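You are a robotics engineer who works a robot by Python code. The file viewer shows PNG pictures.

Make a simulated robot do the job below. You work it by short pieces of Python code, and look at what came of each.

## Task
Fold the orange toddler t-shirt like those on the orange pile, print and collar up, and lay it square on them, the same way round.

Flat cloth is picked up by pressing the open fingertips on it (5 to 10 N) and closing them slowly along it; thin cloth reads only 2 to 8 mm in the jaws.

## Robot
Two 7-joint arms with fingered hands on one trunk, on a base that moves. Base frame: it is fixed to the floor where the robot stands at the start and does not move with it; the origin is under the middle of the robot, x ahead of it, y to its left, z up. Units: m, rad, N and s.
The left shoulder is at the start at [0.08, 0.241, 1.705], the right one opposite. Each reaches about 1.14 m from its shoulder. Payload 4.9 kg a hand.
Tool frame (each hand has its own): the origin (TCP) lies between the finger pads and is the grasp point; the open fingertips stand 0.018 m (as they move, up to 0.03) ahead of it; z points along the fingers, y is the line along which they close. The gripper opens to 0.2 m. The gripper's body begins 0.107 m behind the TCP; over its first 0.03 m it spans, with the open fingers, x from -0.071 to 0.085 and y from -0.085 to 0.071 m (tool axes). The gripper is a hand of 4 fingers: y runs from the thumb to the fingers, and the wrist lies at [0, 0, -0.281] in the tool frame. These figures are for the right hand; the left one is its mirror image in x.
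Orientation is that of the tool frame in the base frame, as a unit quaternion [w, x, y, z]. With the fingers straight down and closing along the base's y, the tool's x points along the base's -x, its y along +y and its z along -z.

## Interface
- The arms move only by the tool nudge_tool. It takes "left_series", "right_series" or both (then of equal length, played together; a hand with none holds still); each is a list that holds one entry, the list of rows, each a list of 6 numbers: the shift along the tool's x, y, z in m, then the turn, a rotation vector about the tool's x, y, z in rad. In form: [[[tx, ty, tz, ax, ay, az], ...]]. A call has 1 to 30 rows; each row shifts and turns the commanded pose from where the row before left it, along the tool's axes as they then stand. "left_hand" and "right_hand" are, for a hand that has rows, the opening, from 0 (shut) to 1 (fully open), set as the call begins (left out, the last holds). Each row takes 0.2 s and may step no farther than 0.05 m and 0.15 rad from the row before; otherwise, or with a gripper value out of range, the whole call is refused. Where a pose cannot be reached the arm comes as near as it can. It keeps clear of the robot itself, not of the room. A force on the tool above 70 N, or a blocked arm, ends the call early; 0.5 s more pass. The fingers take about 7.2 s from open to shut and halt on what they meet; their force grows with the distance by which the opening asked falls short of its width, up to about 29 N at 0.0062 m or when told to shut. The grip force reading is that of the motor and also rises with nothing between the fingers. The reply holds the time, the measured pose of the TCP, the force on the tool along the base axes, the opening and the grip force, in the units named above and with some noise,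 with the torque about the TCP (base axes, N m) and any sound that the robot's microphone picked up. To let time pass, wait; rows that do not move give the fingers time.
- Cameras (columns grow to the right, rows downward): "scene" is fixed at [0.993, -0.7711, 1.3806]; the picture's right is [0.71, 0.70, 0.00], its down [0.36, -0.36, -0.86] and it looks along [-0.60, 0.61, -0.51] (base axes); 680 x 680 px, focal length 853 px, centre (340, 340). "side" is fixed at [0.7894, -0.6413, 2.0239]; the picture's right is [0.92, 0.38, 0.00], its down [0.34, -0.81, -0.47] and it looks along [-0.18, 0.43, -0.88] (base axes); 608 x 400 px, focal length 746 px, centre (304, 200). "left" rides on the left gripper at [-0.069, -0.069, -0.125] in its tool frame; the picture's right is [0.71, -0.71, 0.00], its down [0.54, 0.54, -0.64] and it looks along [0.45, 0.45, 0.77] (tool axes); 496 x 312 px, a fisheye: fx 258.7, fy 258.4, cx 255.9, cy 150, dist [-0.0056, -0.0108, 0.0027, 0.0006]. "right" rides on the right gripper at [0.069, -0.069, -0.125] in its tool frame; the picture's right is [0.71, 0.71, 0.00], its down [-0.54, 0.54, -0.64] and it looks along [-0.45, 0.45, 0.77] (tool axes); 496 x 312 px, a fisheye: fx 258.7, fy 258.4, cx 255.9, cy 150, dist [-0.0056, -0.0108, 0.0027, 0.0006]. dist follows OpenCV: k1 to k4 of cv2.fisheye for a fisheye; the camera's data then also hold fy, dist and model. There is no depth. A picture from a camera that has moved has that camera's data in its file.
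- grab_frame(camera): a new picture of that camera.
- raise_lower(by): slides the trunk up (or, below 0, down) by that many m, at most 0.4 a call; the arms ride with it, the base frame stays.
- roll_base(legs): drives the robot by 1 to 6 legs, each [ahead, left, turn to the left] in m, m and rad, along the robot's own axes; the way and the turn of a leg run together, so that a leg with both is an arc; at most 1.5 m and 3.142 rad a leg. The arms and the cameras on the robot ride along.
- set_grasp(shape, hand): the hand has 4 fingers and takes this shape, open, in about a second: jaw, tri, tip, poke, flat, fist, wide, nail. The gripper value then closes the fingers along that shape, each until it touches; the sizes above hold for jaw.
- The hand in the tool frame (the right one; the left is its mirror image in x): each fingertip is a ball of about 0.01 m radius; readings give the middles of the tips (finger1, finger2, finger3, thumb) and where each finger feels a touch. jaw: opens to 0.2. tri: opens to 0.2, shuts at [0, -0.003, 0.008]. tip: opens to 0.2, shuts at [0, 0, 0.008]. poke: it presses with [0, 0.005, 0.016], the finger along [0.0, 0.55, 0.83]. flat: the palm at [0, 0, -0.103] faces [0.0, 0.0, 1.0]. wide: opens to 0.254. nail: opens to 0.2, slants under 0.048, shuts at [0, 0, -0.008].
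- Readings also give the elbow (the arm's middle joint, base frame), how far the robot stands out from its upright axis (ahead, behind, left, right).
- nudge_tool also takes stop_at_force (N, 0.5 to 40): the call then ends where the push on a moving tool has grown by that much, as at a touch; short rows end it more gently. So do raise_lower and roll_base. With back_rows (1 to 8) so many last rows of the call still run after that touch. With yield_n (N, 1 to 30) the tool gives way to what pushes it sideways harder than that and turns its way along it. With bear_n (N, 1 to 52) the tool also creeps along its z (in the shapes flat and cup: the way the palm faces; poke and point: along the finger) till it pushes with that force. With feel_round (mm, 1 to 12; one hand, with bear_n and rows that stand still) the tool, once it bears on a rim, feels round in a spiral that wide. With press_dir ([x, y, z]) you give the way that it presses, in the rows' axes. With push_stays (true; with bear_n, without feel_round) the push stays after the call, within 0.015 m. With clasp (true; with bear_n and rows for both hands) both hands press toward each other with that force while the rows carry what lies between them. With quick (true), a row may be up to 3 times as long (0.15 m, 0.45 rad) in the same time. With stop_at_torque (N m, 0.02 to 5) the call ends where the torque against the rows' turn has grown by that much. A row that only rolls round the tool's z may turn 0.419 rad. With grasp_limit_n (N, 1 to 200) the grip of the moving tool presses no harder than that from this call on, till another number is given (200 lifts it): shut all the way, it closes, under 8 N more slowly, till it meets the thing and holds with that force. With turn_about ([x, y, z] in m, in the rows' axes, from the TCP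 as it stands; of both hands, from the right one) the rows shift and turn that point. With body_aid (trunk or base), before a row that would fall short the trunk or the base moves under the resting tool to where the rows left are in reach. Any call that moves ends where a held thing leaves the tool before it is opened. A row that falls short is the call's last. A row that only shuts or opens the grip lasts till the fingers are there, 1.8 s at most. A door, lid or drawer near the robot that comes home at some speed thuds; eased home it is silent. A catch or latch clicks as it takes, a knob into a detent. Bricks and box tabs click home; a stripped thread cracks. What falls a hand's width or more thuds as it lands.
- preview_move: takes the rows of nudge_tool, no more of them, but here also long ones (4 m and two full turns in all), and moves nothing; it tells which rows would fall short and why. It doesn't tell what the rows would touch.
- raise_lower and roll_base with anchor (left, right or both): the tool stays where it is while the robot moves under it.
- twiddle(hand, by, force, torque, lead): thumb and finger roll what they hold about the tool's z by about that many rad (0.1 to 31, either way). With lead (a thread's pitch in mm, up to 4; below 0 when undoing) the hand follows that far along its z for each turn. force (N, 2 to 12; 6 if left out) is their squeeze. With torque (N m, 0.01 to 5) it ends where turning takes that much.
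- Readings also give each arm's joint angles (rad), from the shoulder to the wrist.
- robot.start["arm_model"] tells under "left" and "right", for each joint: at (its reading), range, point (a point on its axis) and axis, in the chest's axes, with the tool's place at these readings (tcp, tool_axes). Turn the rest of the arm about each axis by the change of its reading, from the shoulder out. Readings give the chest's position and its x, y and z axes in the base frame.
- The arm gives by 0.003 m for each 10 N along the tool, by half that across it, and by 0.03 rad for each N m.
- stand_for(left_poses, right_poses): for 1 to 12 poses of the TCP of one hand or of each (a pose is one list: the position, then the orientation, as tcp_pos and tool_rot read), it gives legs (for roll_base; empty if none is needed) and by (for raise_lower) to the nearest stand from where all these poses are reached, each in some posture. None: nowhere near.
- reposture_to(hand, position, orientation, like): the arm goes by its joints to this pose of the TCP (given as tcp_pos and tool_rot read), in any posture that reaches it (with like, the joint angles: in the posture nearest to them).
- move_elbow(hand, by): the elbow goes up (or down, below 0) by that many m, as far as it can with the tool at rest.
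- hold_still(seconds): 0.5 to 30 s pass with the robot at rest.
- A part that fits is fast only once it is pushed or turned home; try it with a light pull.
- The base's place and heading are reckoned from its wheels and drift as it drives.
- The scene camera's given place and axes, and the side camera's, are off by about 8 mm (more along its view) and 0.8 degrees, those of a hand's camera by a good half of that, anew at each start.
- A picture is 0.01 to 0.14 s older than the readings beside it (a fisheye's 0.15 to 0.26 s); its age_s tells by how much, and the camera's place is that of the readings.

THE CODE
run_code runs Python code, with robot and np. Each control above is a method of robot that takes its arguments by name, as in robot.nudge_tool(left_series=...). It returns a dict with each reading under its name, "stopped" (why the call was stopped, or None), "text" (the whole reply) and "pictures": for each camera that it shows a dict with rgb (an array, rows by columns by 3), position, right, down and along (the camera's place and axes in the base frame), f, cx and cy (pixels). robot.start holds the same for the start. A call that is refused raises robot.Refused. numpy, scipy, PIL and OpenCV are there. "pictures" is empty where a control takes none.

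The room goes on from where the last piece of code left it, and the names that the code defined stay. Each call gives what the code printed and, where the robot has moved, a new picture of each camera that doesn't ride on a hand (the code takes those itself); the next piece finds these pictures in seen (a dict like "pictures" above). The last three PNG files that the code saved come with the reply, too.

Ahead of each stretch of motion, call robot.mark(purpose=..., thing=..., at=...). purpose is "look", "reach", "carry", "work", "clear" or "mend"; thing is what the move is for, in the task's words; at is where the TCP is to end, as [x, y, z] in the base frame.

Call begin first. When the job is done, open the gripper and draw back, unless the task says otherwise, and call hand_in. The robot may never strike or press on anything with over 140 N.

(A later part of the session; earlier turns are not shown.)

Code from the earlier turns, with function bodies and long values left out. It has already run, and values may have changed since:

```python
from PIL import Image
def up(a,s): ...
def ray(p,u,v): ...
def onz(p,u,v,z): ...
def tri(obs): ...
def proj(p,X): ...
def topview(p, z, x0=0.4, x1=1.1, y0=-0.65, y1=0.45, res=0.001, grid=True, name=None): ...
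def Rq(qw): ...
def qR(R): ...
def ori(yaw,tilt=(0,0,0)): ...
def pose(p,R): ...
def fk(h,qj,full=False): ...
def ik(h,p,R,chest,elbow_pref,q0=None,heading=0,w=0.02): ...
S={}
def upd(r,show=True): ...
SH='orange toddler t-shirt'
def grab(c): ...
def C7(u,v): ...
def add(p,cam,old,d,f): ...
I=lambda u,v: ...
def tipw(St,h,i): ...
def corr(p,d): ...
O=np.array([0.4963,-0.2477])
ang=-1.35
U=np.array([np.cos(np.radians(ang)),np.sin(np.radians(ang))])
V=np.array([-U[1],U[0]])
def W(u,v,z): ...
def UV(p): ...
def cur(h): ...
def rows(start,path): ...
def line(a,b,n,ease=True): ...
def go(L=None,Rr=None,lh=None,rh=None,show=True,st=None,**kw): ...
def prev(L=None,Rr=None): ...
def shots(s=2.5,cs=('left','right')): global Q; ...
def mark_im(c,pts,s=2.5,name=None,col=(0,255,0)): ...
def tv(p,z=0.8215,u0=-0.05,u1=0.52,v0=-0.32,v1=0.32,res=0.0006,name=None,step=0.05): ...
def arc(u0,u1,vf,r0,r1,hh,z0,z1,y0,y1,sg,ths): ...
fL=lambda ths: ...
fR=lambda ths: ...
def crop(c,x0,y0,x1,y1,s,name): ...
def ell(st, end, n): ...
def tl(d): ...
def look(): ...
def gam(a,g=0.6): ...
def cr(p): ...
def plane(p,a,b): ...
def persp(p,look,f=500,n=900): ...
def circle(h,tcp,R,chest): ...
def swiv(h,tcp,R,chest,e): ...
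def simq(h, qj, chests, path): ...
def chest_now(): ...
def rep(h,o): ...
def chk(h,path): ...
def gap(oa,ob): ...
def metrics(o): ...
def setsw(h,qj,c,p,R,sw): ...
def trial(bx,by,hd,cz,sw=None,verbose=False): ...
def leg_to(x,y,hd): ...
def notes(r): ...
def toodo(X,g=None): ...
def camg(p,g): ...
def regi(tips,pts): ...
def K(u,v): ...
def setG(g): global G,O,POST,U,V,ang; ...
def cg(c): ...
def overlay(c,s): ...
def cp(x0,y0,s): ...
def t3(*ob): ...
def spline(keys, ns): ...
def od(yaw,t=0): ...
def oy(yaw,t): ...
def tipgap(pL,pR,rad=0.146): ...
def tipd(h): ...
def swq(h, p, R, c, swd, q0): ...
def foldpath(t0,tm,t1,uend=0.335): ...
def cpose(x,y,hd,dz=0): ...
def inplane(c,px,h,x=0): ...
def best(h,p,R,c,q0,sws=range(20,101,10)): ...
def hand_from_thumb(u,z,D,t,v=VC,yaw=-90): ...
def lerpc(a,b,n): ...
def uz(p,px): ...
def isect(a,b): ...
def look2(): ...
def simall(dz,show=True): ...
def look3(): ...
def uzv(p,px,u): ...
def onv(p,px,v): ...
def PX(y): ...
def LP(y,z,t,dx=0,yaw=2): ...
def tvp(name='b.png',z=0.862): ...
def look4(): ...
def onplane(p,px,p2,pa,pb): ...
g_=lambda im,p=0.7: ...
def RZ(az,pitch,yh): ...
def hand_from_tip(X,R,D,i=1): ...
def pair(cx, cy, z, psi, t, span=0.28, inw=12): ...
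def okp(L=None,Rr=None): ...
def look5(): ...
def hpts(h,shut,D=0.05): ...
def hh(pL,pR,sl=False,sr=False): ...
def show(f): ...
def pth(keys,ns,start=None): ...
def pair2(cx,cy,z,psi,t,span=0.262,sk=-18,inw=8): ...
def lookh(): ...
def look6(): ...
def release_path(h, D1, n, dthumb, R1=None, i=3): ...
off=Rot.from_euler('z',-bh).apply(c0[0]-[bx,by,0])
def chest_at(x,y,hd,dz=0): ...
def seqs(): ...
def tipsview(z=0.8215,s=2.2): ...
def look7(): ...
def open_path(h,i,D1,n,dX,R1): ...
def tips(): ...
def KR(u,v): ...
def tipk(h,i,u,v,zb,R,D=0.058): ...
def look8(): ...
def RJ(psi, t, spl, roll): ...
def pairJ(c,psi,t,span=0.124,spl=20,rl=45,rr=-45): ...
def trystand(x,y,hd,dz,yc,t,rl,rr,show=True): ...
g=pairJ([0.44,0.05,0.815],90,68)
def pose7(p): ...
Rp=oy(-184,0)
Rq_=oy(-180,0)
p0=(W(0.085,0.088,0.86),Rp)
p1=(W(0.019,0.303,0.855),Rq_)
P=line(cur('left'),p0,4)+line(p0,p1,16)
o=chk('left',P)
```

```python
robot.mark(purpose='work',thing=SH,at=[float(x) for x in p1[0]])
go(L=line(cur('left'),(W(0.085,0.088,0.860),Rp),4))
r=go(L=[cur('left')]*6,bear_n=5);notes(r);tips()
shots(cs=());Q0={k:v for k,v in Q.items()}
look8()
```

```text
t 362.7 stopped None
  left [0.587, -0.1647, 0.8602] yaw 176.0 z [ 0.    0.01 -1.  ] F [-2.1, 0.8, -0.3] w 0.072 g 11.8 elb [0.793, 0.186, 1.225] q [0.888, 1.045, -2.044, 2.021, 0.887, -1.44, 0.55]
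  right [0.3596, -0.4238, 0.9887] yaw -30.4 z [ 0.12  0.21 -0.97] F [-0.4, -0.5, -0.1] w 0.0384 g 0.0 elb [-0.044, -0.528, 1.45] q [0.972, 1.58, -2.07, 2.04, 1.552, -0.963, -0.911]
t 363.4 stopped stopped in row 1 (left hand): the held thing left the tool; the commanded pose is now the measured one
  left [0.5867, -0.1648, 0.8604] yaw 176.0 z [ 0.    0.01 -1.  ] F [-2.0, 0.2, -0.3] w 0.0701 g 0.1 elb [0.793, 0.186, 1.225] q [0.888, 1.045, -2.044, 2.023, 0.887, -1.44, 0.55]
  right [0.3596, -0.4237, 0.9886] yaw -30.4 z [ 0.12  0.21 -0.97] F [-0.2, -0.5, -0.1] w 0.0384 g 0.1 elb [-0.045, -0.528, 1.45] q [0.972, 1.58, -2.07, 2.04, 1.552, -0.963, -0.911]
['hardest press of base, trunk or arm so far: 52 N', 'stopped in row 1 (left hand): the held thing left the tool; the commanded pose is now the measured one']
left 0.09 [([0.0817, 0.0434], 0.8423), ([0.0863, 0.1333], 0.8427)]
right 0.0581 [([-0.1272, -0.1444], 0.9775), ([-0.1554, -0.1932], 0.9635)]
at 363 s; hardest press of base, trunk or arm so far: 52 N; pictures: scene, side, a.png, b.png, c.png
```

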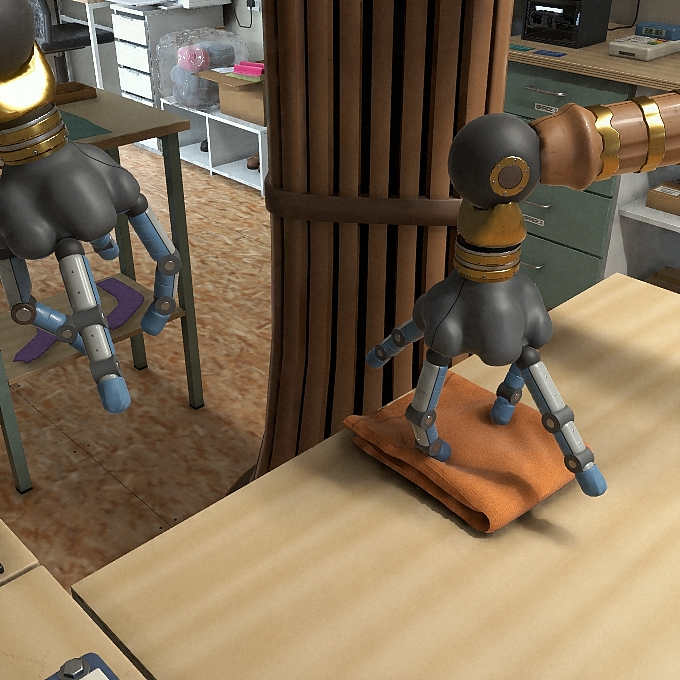

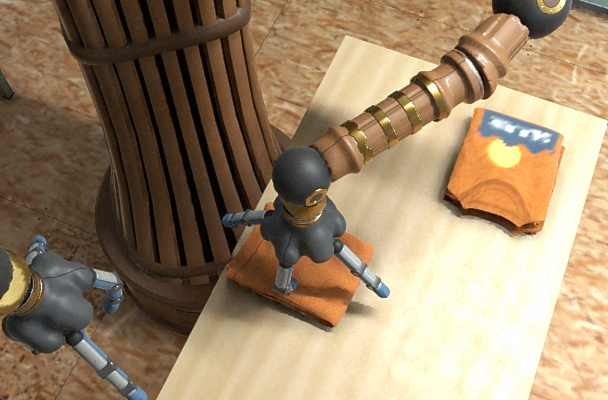

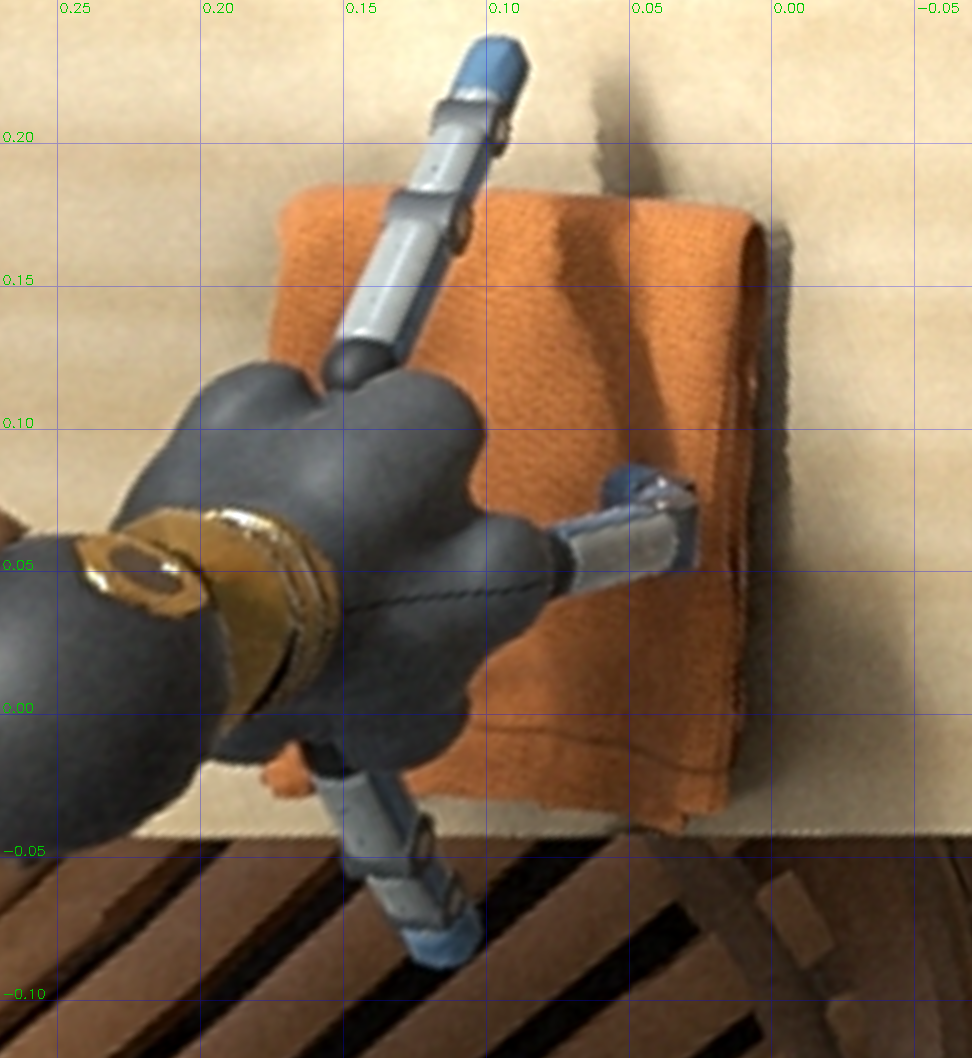

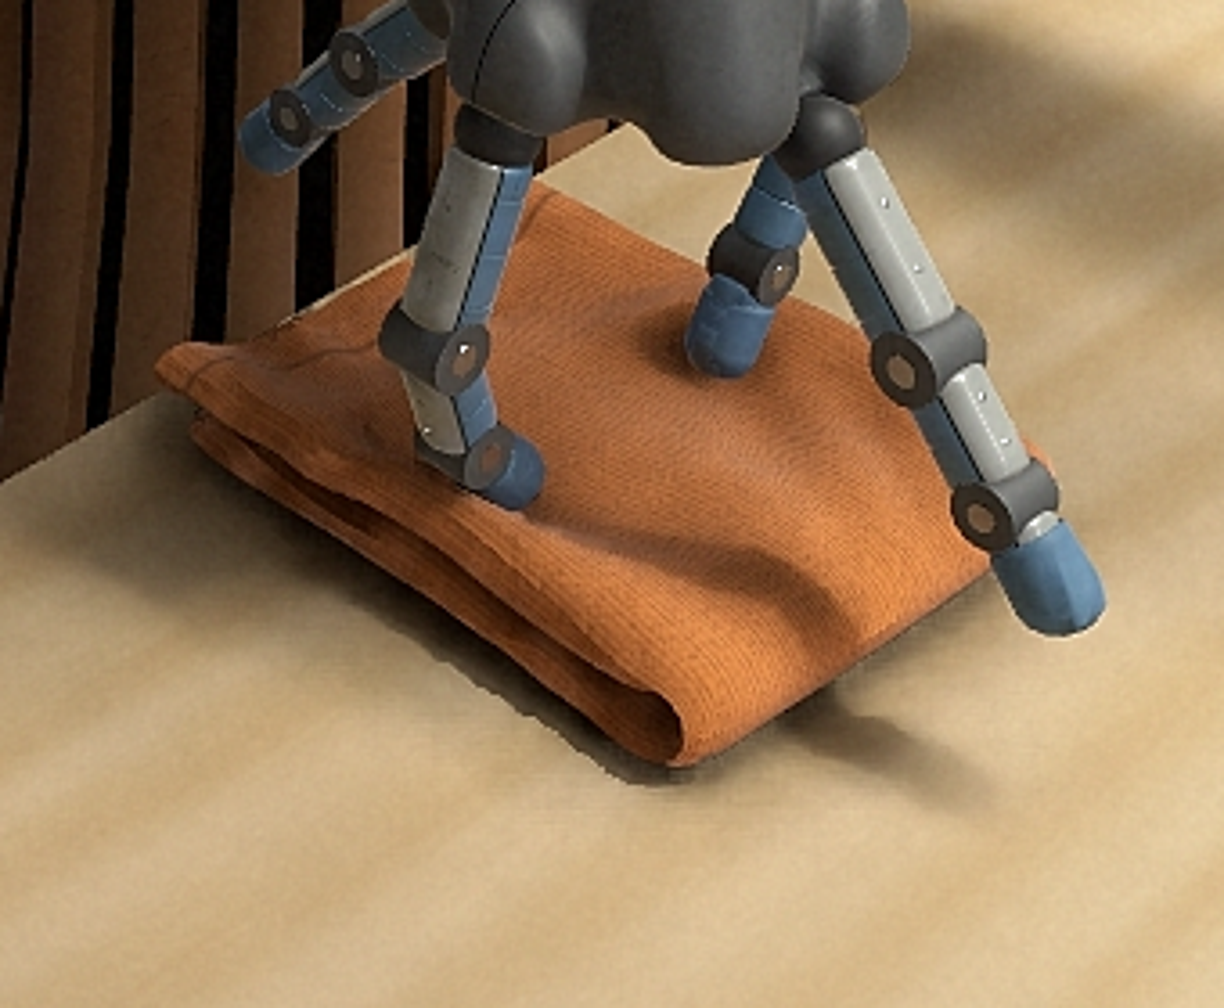

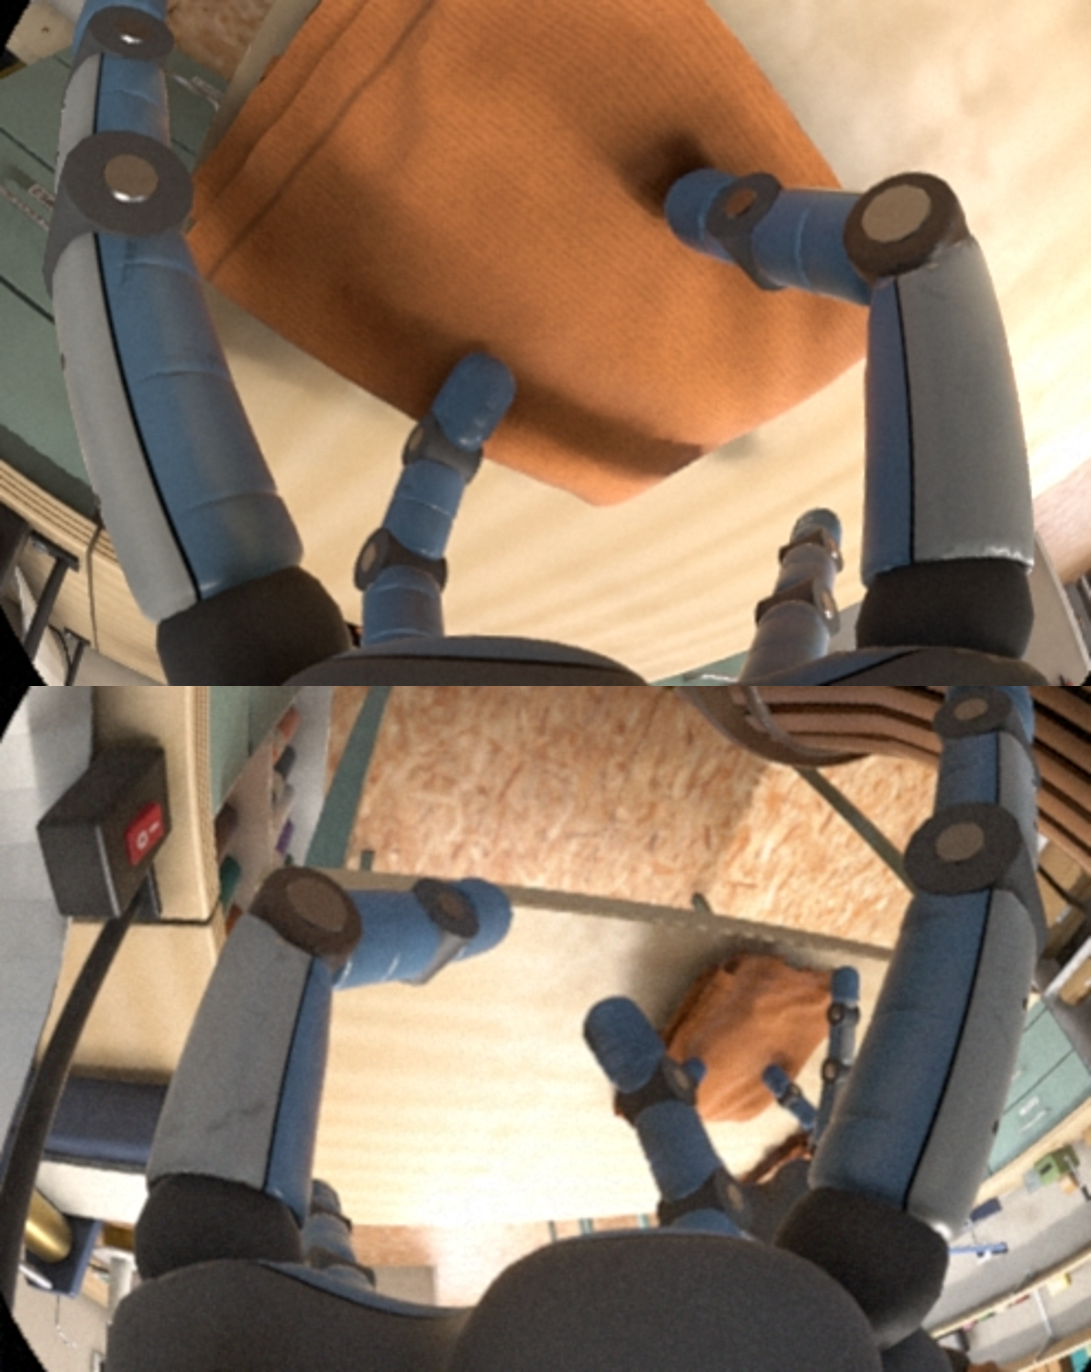

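```python
r=go(L=[cur('left')]*6,bear_n=4);notes(r);tips()
if r['stopped'] is None and abs(cur('left')[0][2]-0.851)<0.008:
    a=cur('left');zt=a[0][2]
    b=(W(0.083,0.118,zt),oy(-183.4,0))
    r=go(L=line(a,b,5));notes(r);tips()
look8()
```

```text
t 365.0 stopped None
  left [0.5866, -0.1645, 0.8527] yaw 176.0 z [ 0.    0.01 -1.  ] F [-1.5, 0.3, 1.0] w 0.0717 g 0.1 elb [0.791, 0.187, 1.222] q [0.888, 1.037, -2.053, 2.009, 0.878, -1.429, 0.545]
  right [0.3596, -0.4237, 0.9886] yaw -30.4 z [ 0.12  0.21 -0.97] F [-0.3, -0.5, -0.1] w 0.0384 g 0.0 elb [-0.044, -0.528, 1.45] q [0.972, 1.58, -2.07, 2.04, 1.552, -0.963, -0.911]
['hardest press of base, trunk or arm so far: 52 N']
left 0.09 [([0.0816, 0.0437], 0.8346), ([0.0862, 0.1336], 0.835)]
right 0.0581 [([-0.1272, -0.1444], 0.9775), ([-0.1554, -0.1932], 0.9635)]
t 366.5 stopped None
  left [0.5853, -0.1357, 0.8527] yaw 176.4 z [-0. -0. -1.] F [-3.4, -2.1, 0.7] w 0.0733 g 0.2 elb [0.793, 0.216, 1.223] q [0.963, 1.045, -2.107, 2.072, 0.848, -1.419, 0.559]
  right [0.3597, -0.4237, 0.9886] yaw -30.4 z [ 0.12  0.21 -0.97] F [-0.4, -0.4, -0.1] w 0.0384 g 0.2 elb [-0.044, -0.528, 1.45] q [0.972, 1.58, -2.07, 2.039, 1.552, -0.965, -0.911]
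['hardest press of base, trunk or arm so far: 52 N']
left 0.0926 [([0.0801, 0.0712], 0.8357), ([0.0853, 0.1636], 0.8346)]
right 0.0581 [([-0.1271, -0.1444], 0.9775), ([-0.1553, -0.1932], 0.9635)]
at 366 s; hardest press of base, trunk or arm so far: 52 N; pictures: scene, side, a.png, b.png, c.png
```

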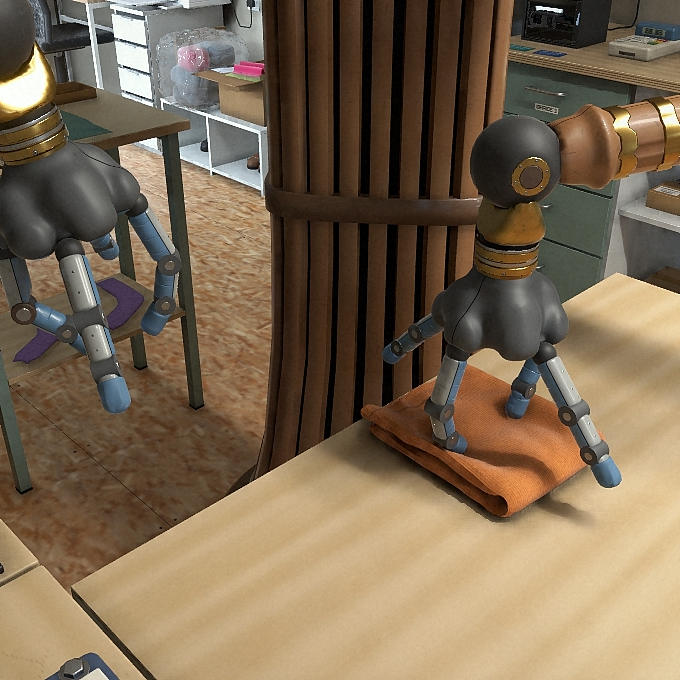

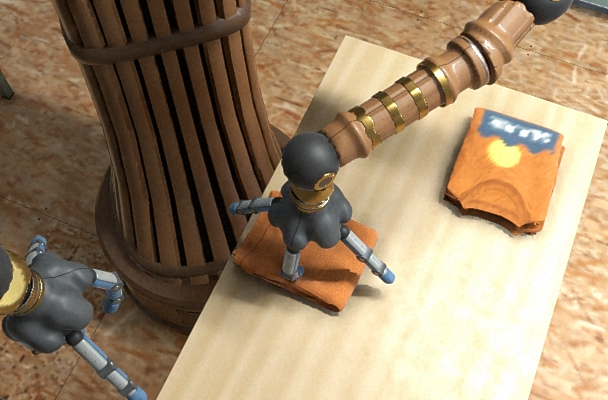

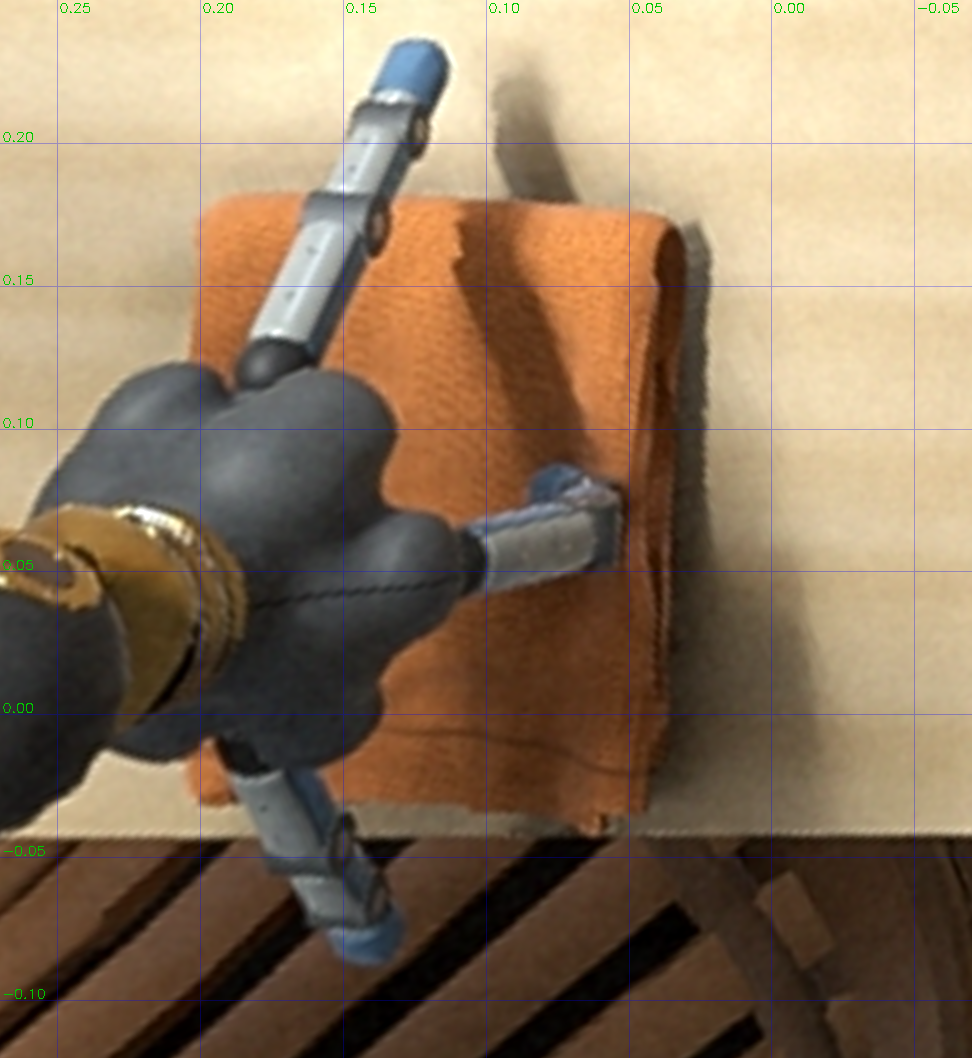

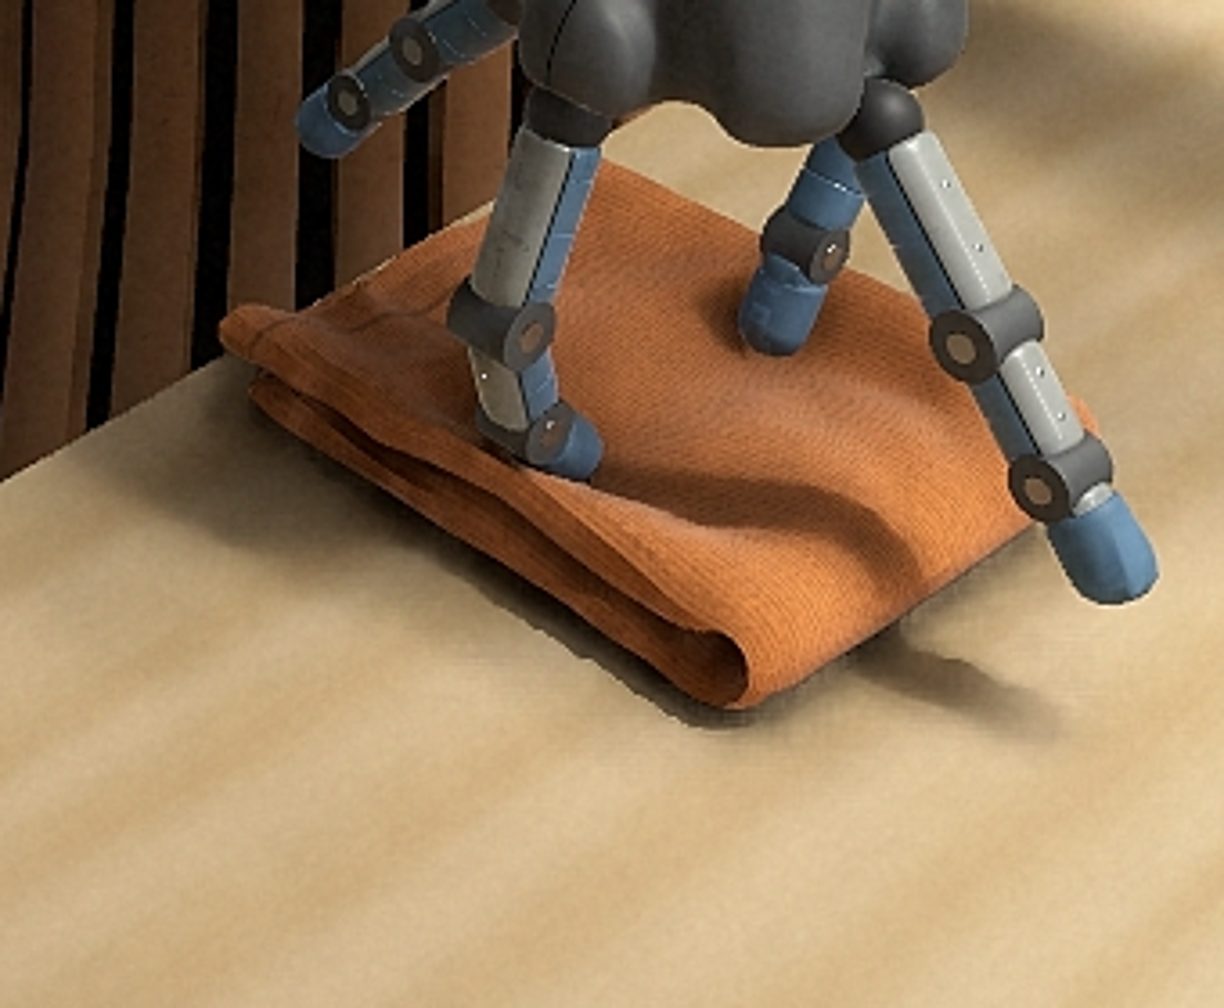

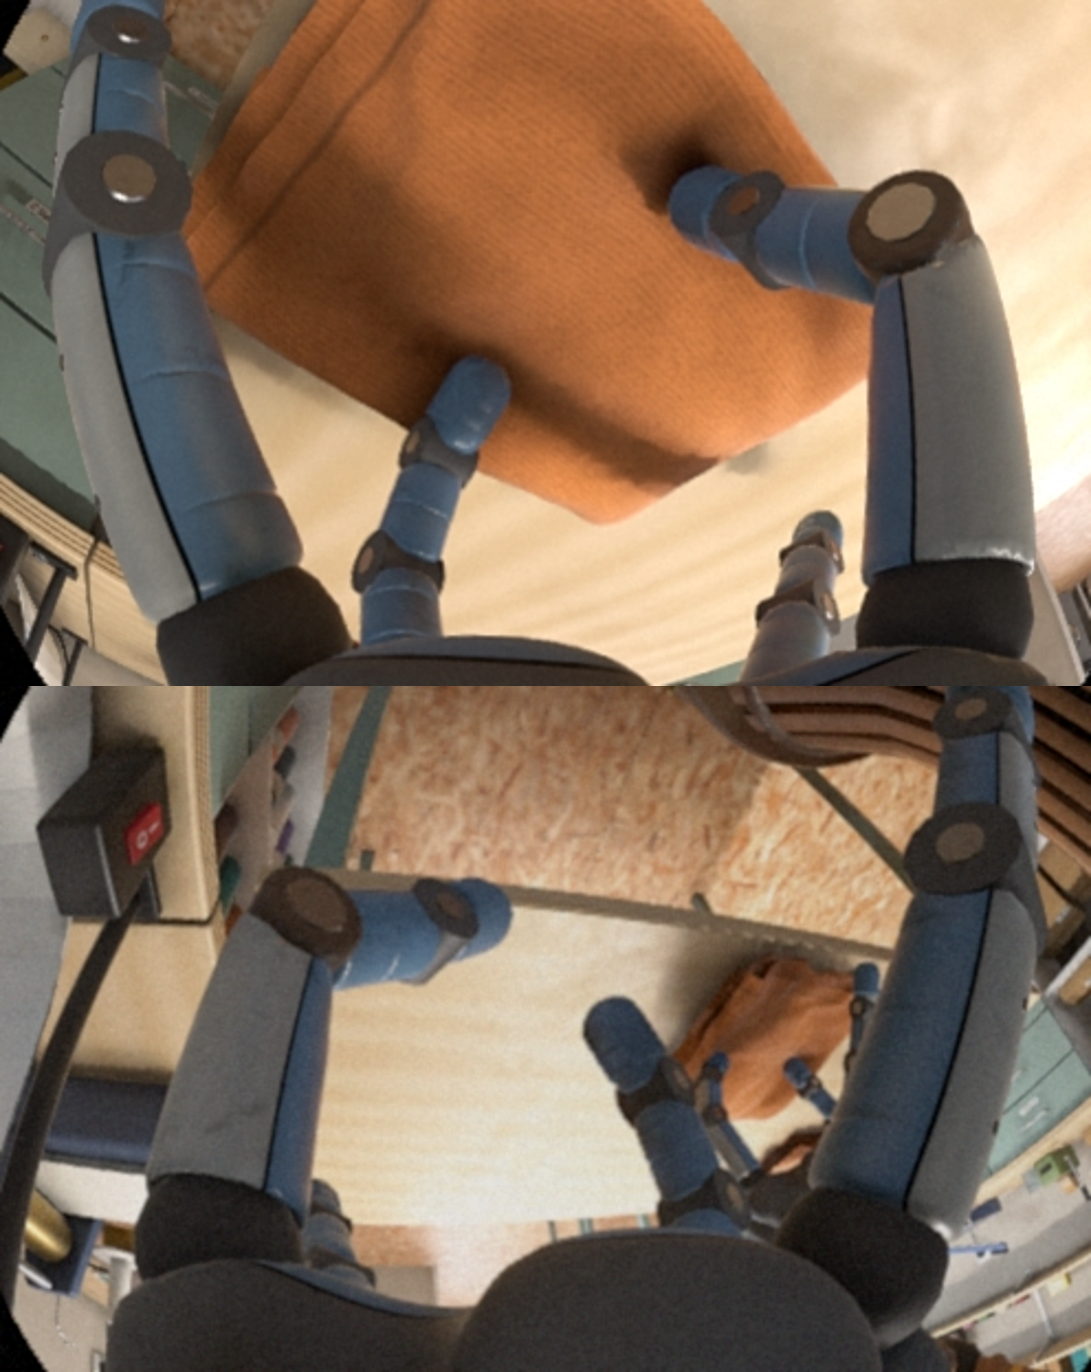

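```python
a=cur('left')
P=spline([a,(W(0.080,0.22,zt),oy(-181.5,0)),(W(0.066,0.29,zt),oy(-180.2,0)),(W(0.040,0.303,zt),oy(-180,0))],[9,7,5])
okp(L=P);r=go(L=P);notes(r);tips()
def look9():
    shots(cs=())
    tv(Q['side'],z=0.83,u0=-0.16,u1=0.2,v0=0.14,v1=0.46,res=0.00035,name='a.png')
    crop('scene',400,240,680,480,4,'b.png')
    Image.fromarray(np.vstack([np.array(up(g_(Q[c]['rgb'],0.9),2.2)) for c in('left','right')])).save('c.png')
look9()
```

```text
t 371.9 stopped None
  left [0.5433, 0.0505, 0.8525] yaw -180.0 z [ 0.  0. -1.] F [-1.2, 1.3, 0.3] w 0.071 g 0.2 elb [0.778, 0.373, 1.249] q [1.34, 1.141, -2.52, 2.396, 0.565, -1.377, 0.696]
  right [0.3601, -0.4233, 0.9888] yaw -30.4 z [ 0.12  0.21 -0.97] F [-0.3, -0.6, -0.1] w 0.0384 g 0.0 elb [-0.044, -0.528, 1.449] q [0.97, 1.578, -2.07, 2.037, 1.553, -0.965, -0.913]
['hardest press of base, trunk or arm so far: 52 N']
left 0.0908 [([0.0406, 0.2572], 0.8353), ([0.0404, 0.348], 0.8349)]
right 0.0581 [([-0.1267, -0.144], 0.9777), ([-0.1549, -0.1928], 0.9637)]
at 372 s; hardest press of base, trunk or arm so far: 52 N; pictures: scene, side, a.png, b.png, c.png
```

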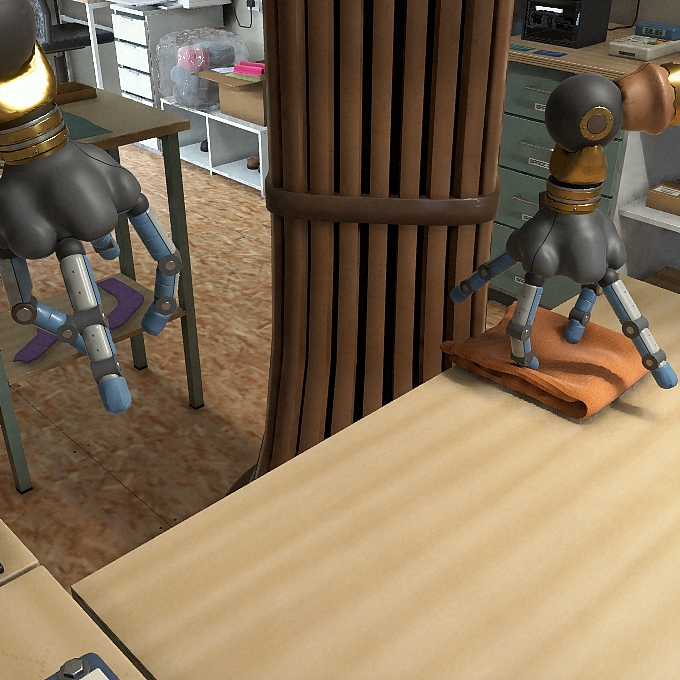

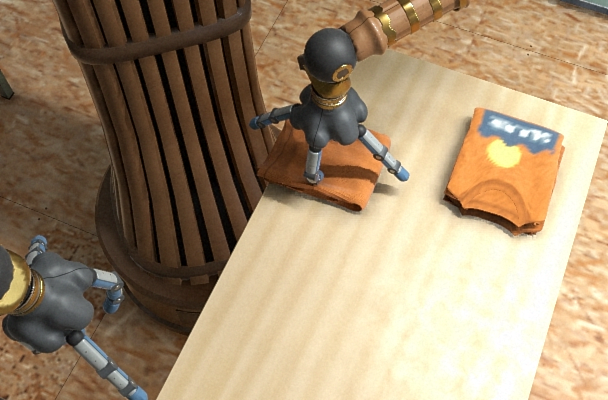

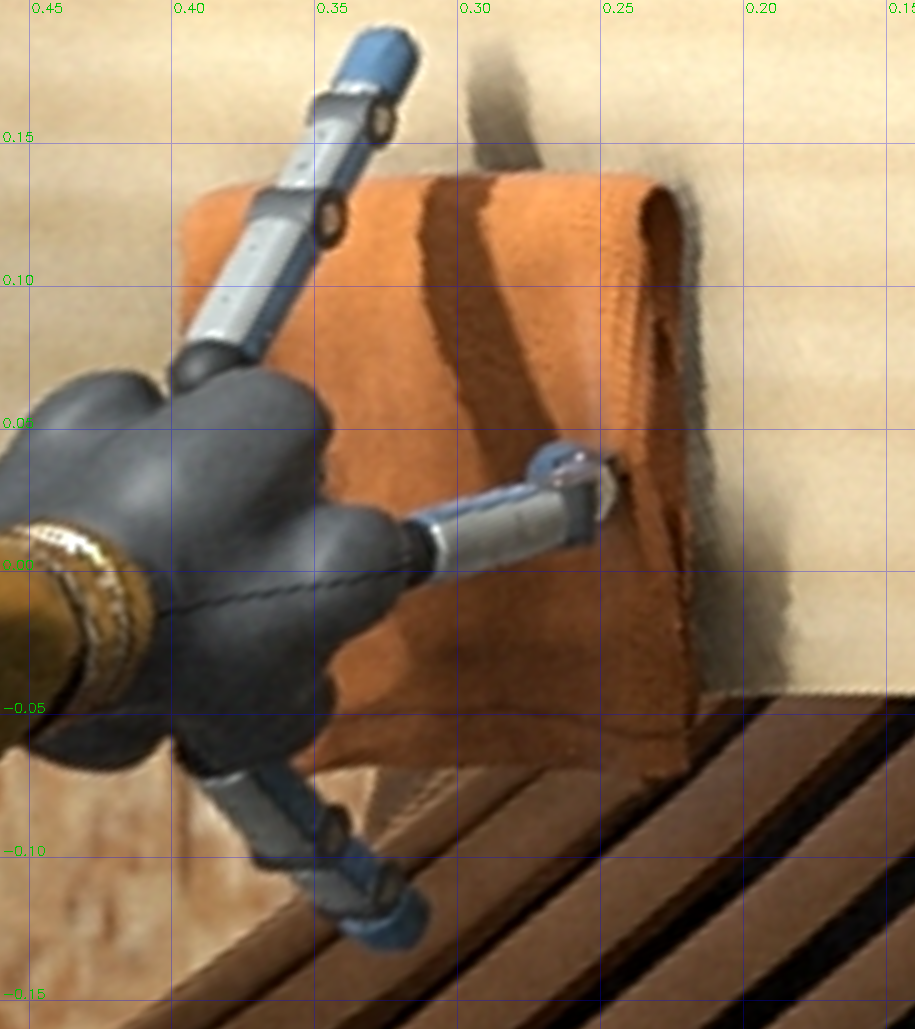

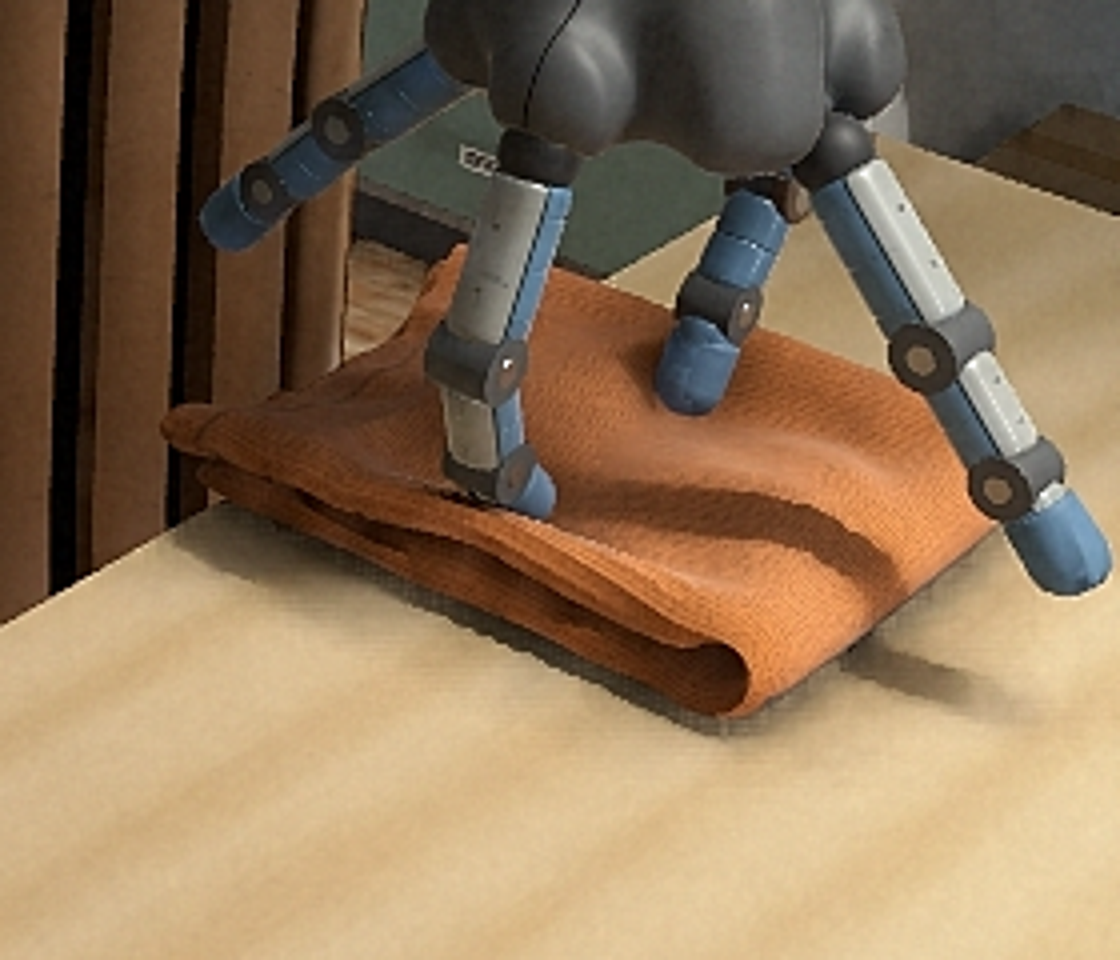

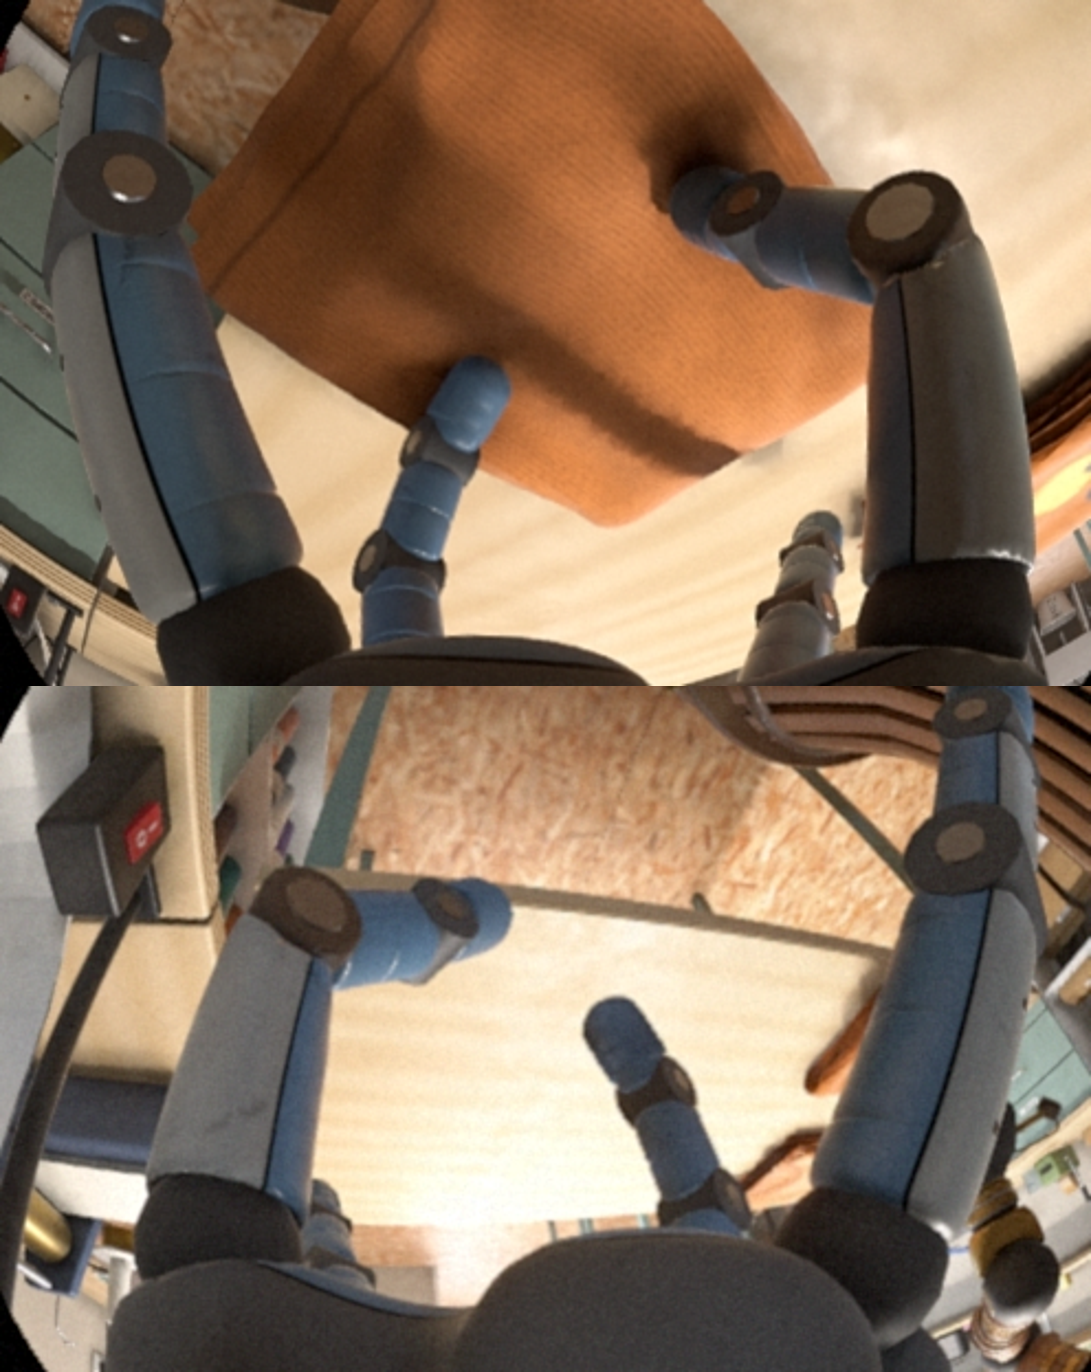

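```python
a=cur('left')
P=line(a,(W(0.014,0.303,zt),oy(-180,0)),5)
okp(L=P);r=go(L=P);notes(r);tips()
look9()
```

```text
t 373.4 stopped None
  left [0.5167, 0.0497, 0.8525] yaw 179.9 z [ 0.01  0.   -1.  ] F [-0.5, 1.0, 1.3] w 0.0714 g 0.1 elb [0.77, 0.363, 1.231] q [1.323, 1.098, -2.548, 2.416, 0.522, -1.424, 0.742]
  right [0.36, -0.4235, 0.9887] yaw -30.4 z [ 0.12  0.21 -0.97] F [-0.2, -0.4, -0.2] w 0.0384 g 0.1 elb [-0.044, -0.528, 1.449] q [0.97, 1.578, -2.07, 2.037, 1.553, -0.965, -0.913]
['hardest press of base, trunk or arm so far: 52 N']
left 0.092 [([0.014, 0.2564], 0.8353), ([0.0142, 0.3484], 0.8345)]
right 0.0581 [([-0.1268, -0.1442], 0.9776), ([-0.155, -0.193], 0.9636)]
at 374 s; hardest press of base, trunk or arm so far: 52 N; pictures: scene, side, a.png, b.png, c.png
```

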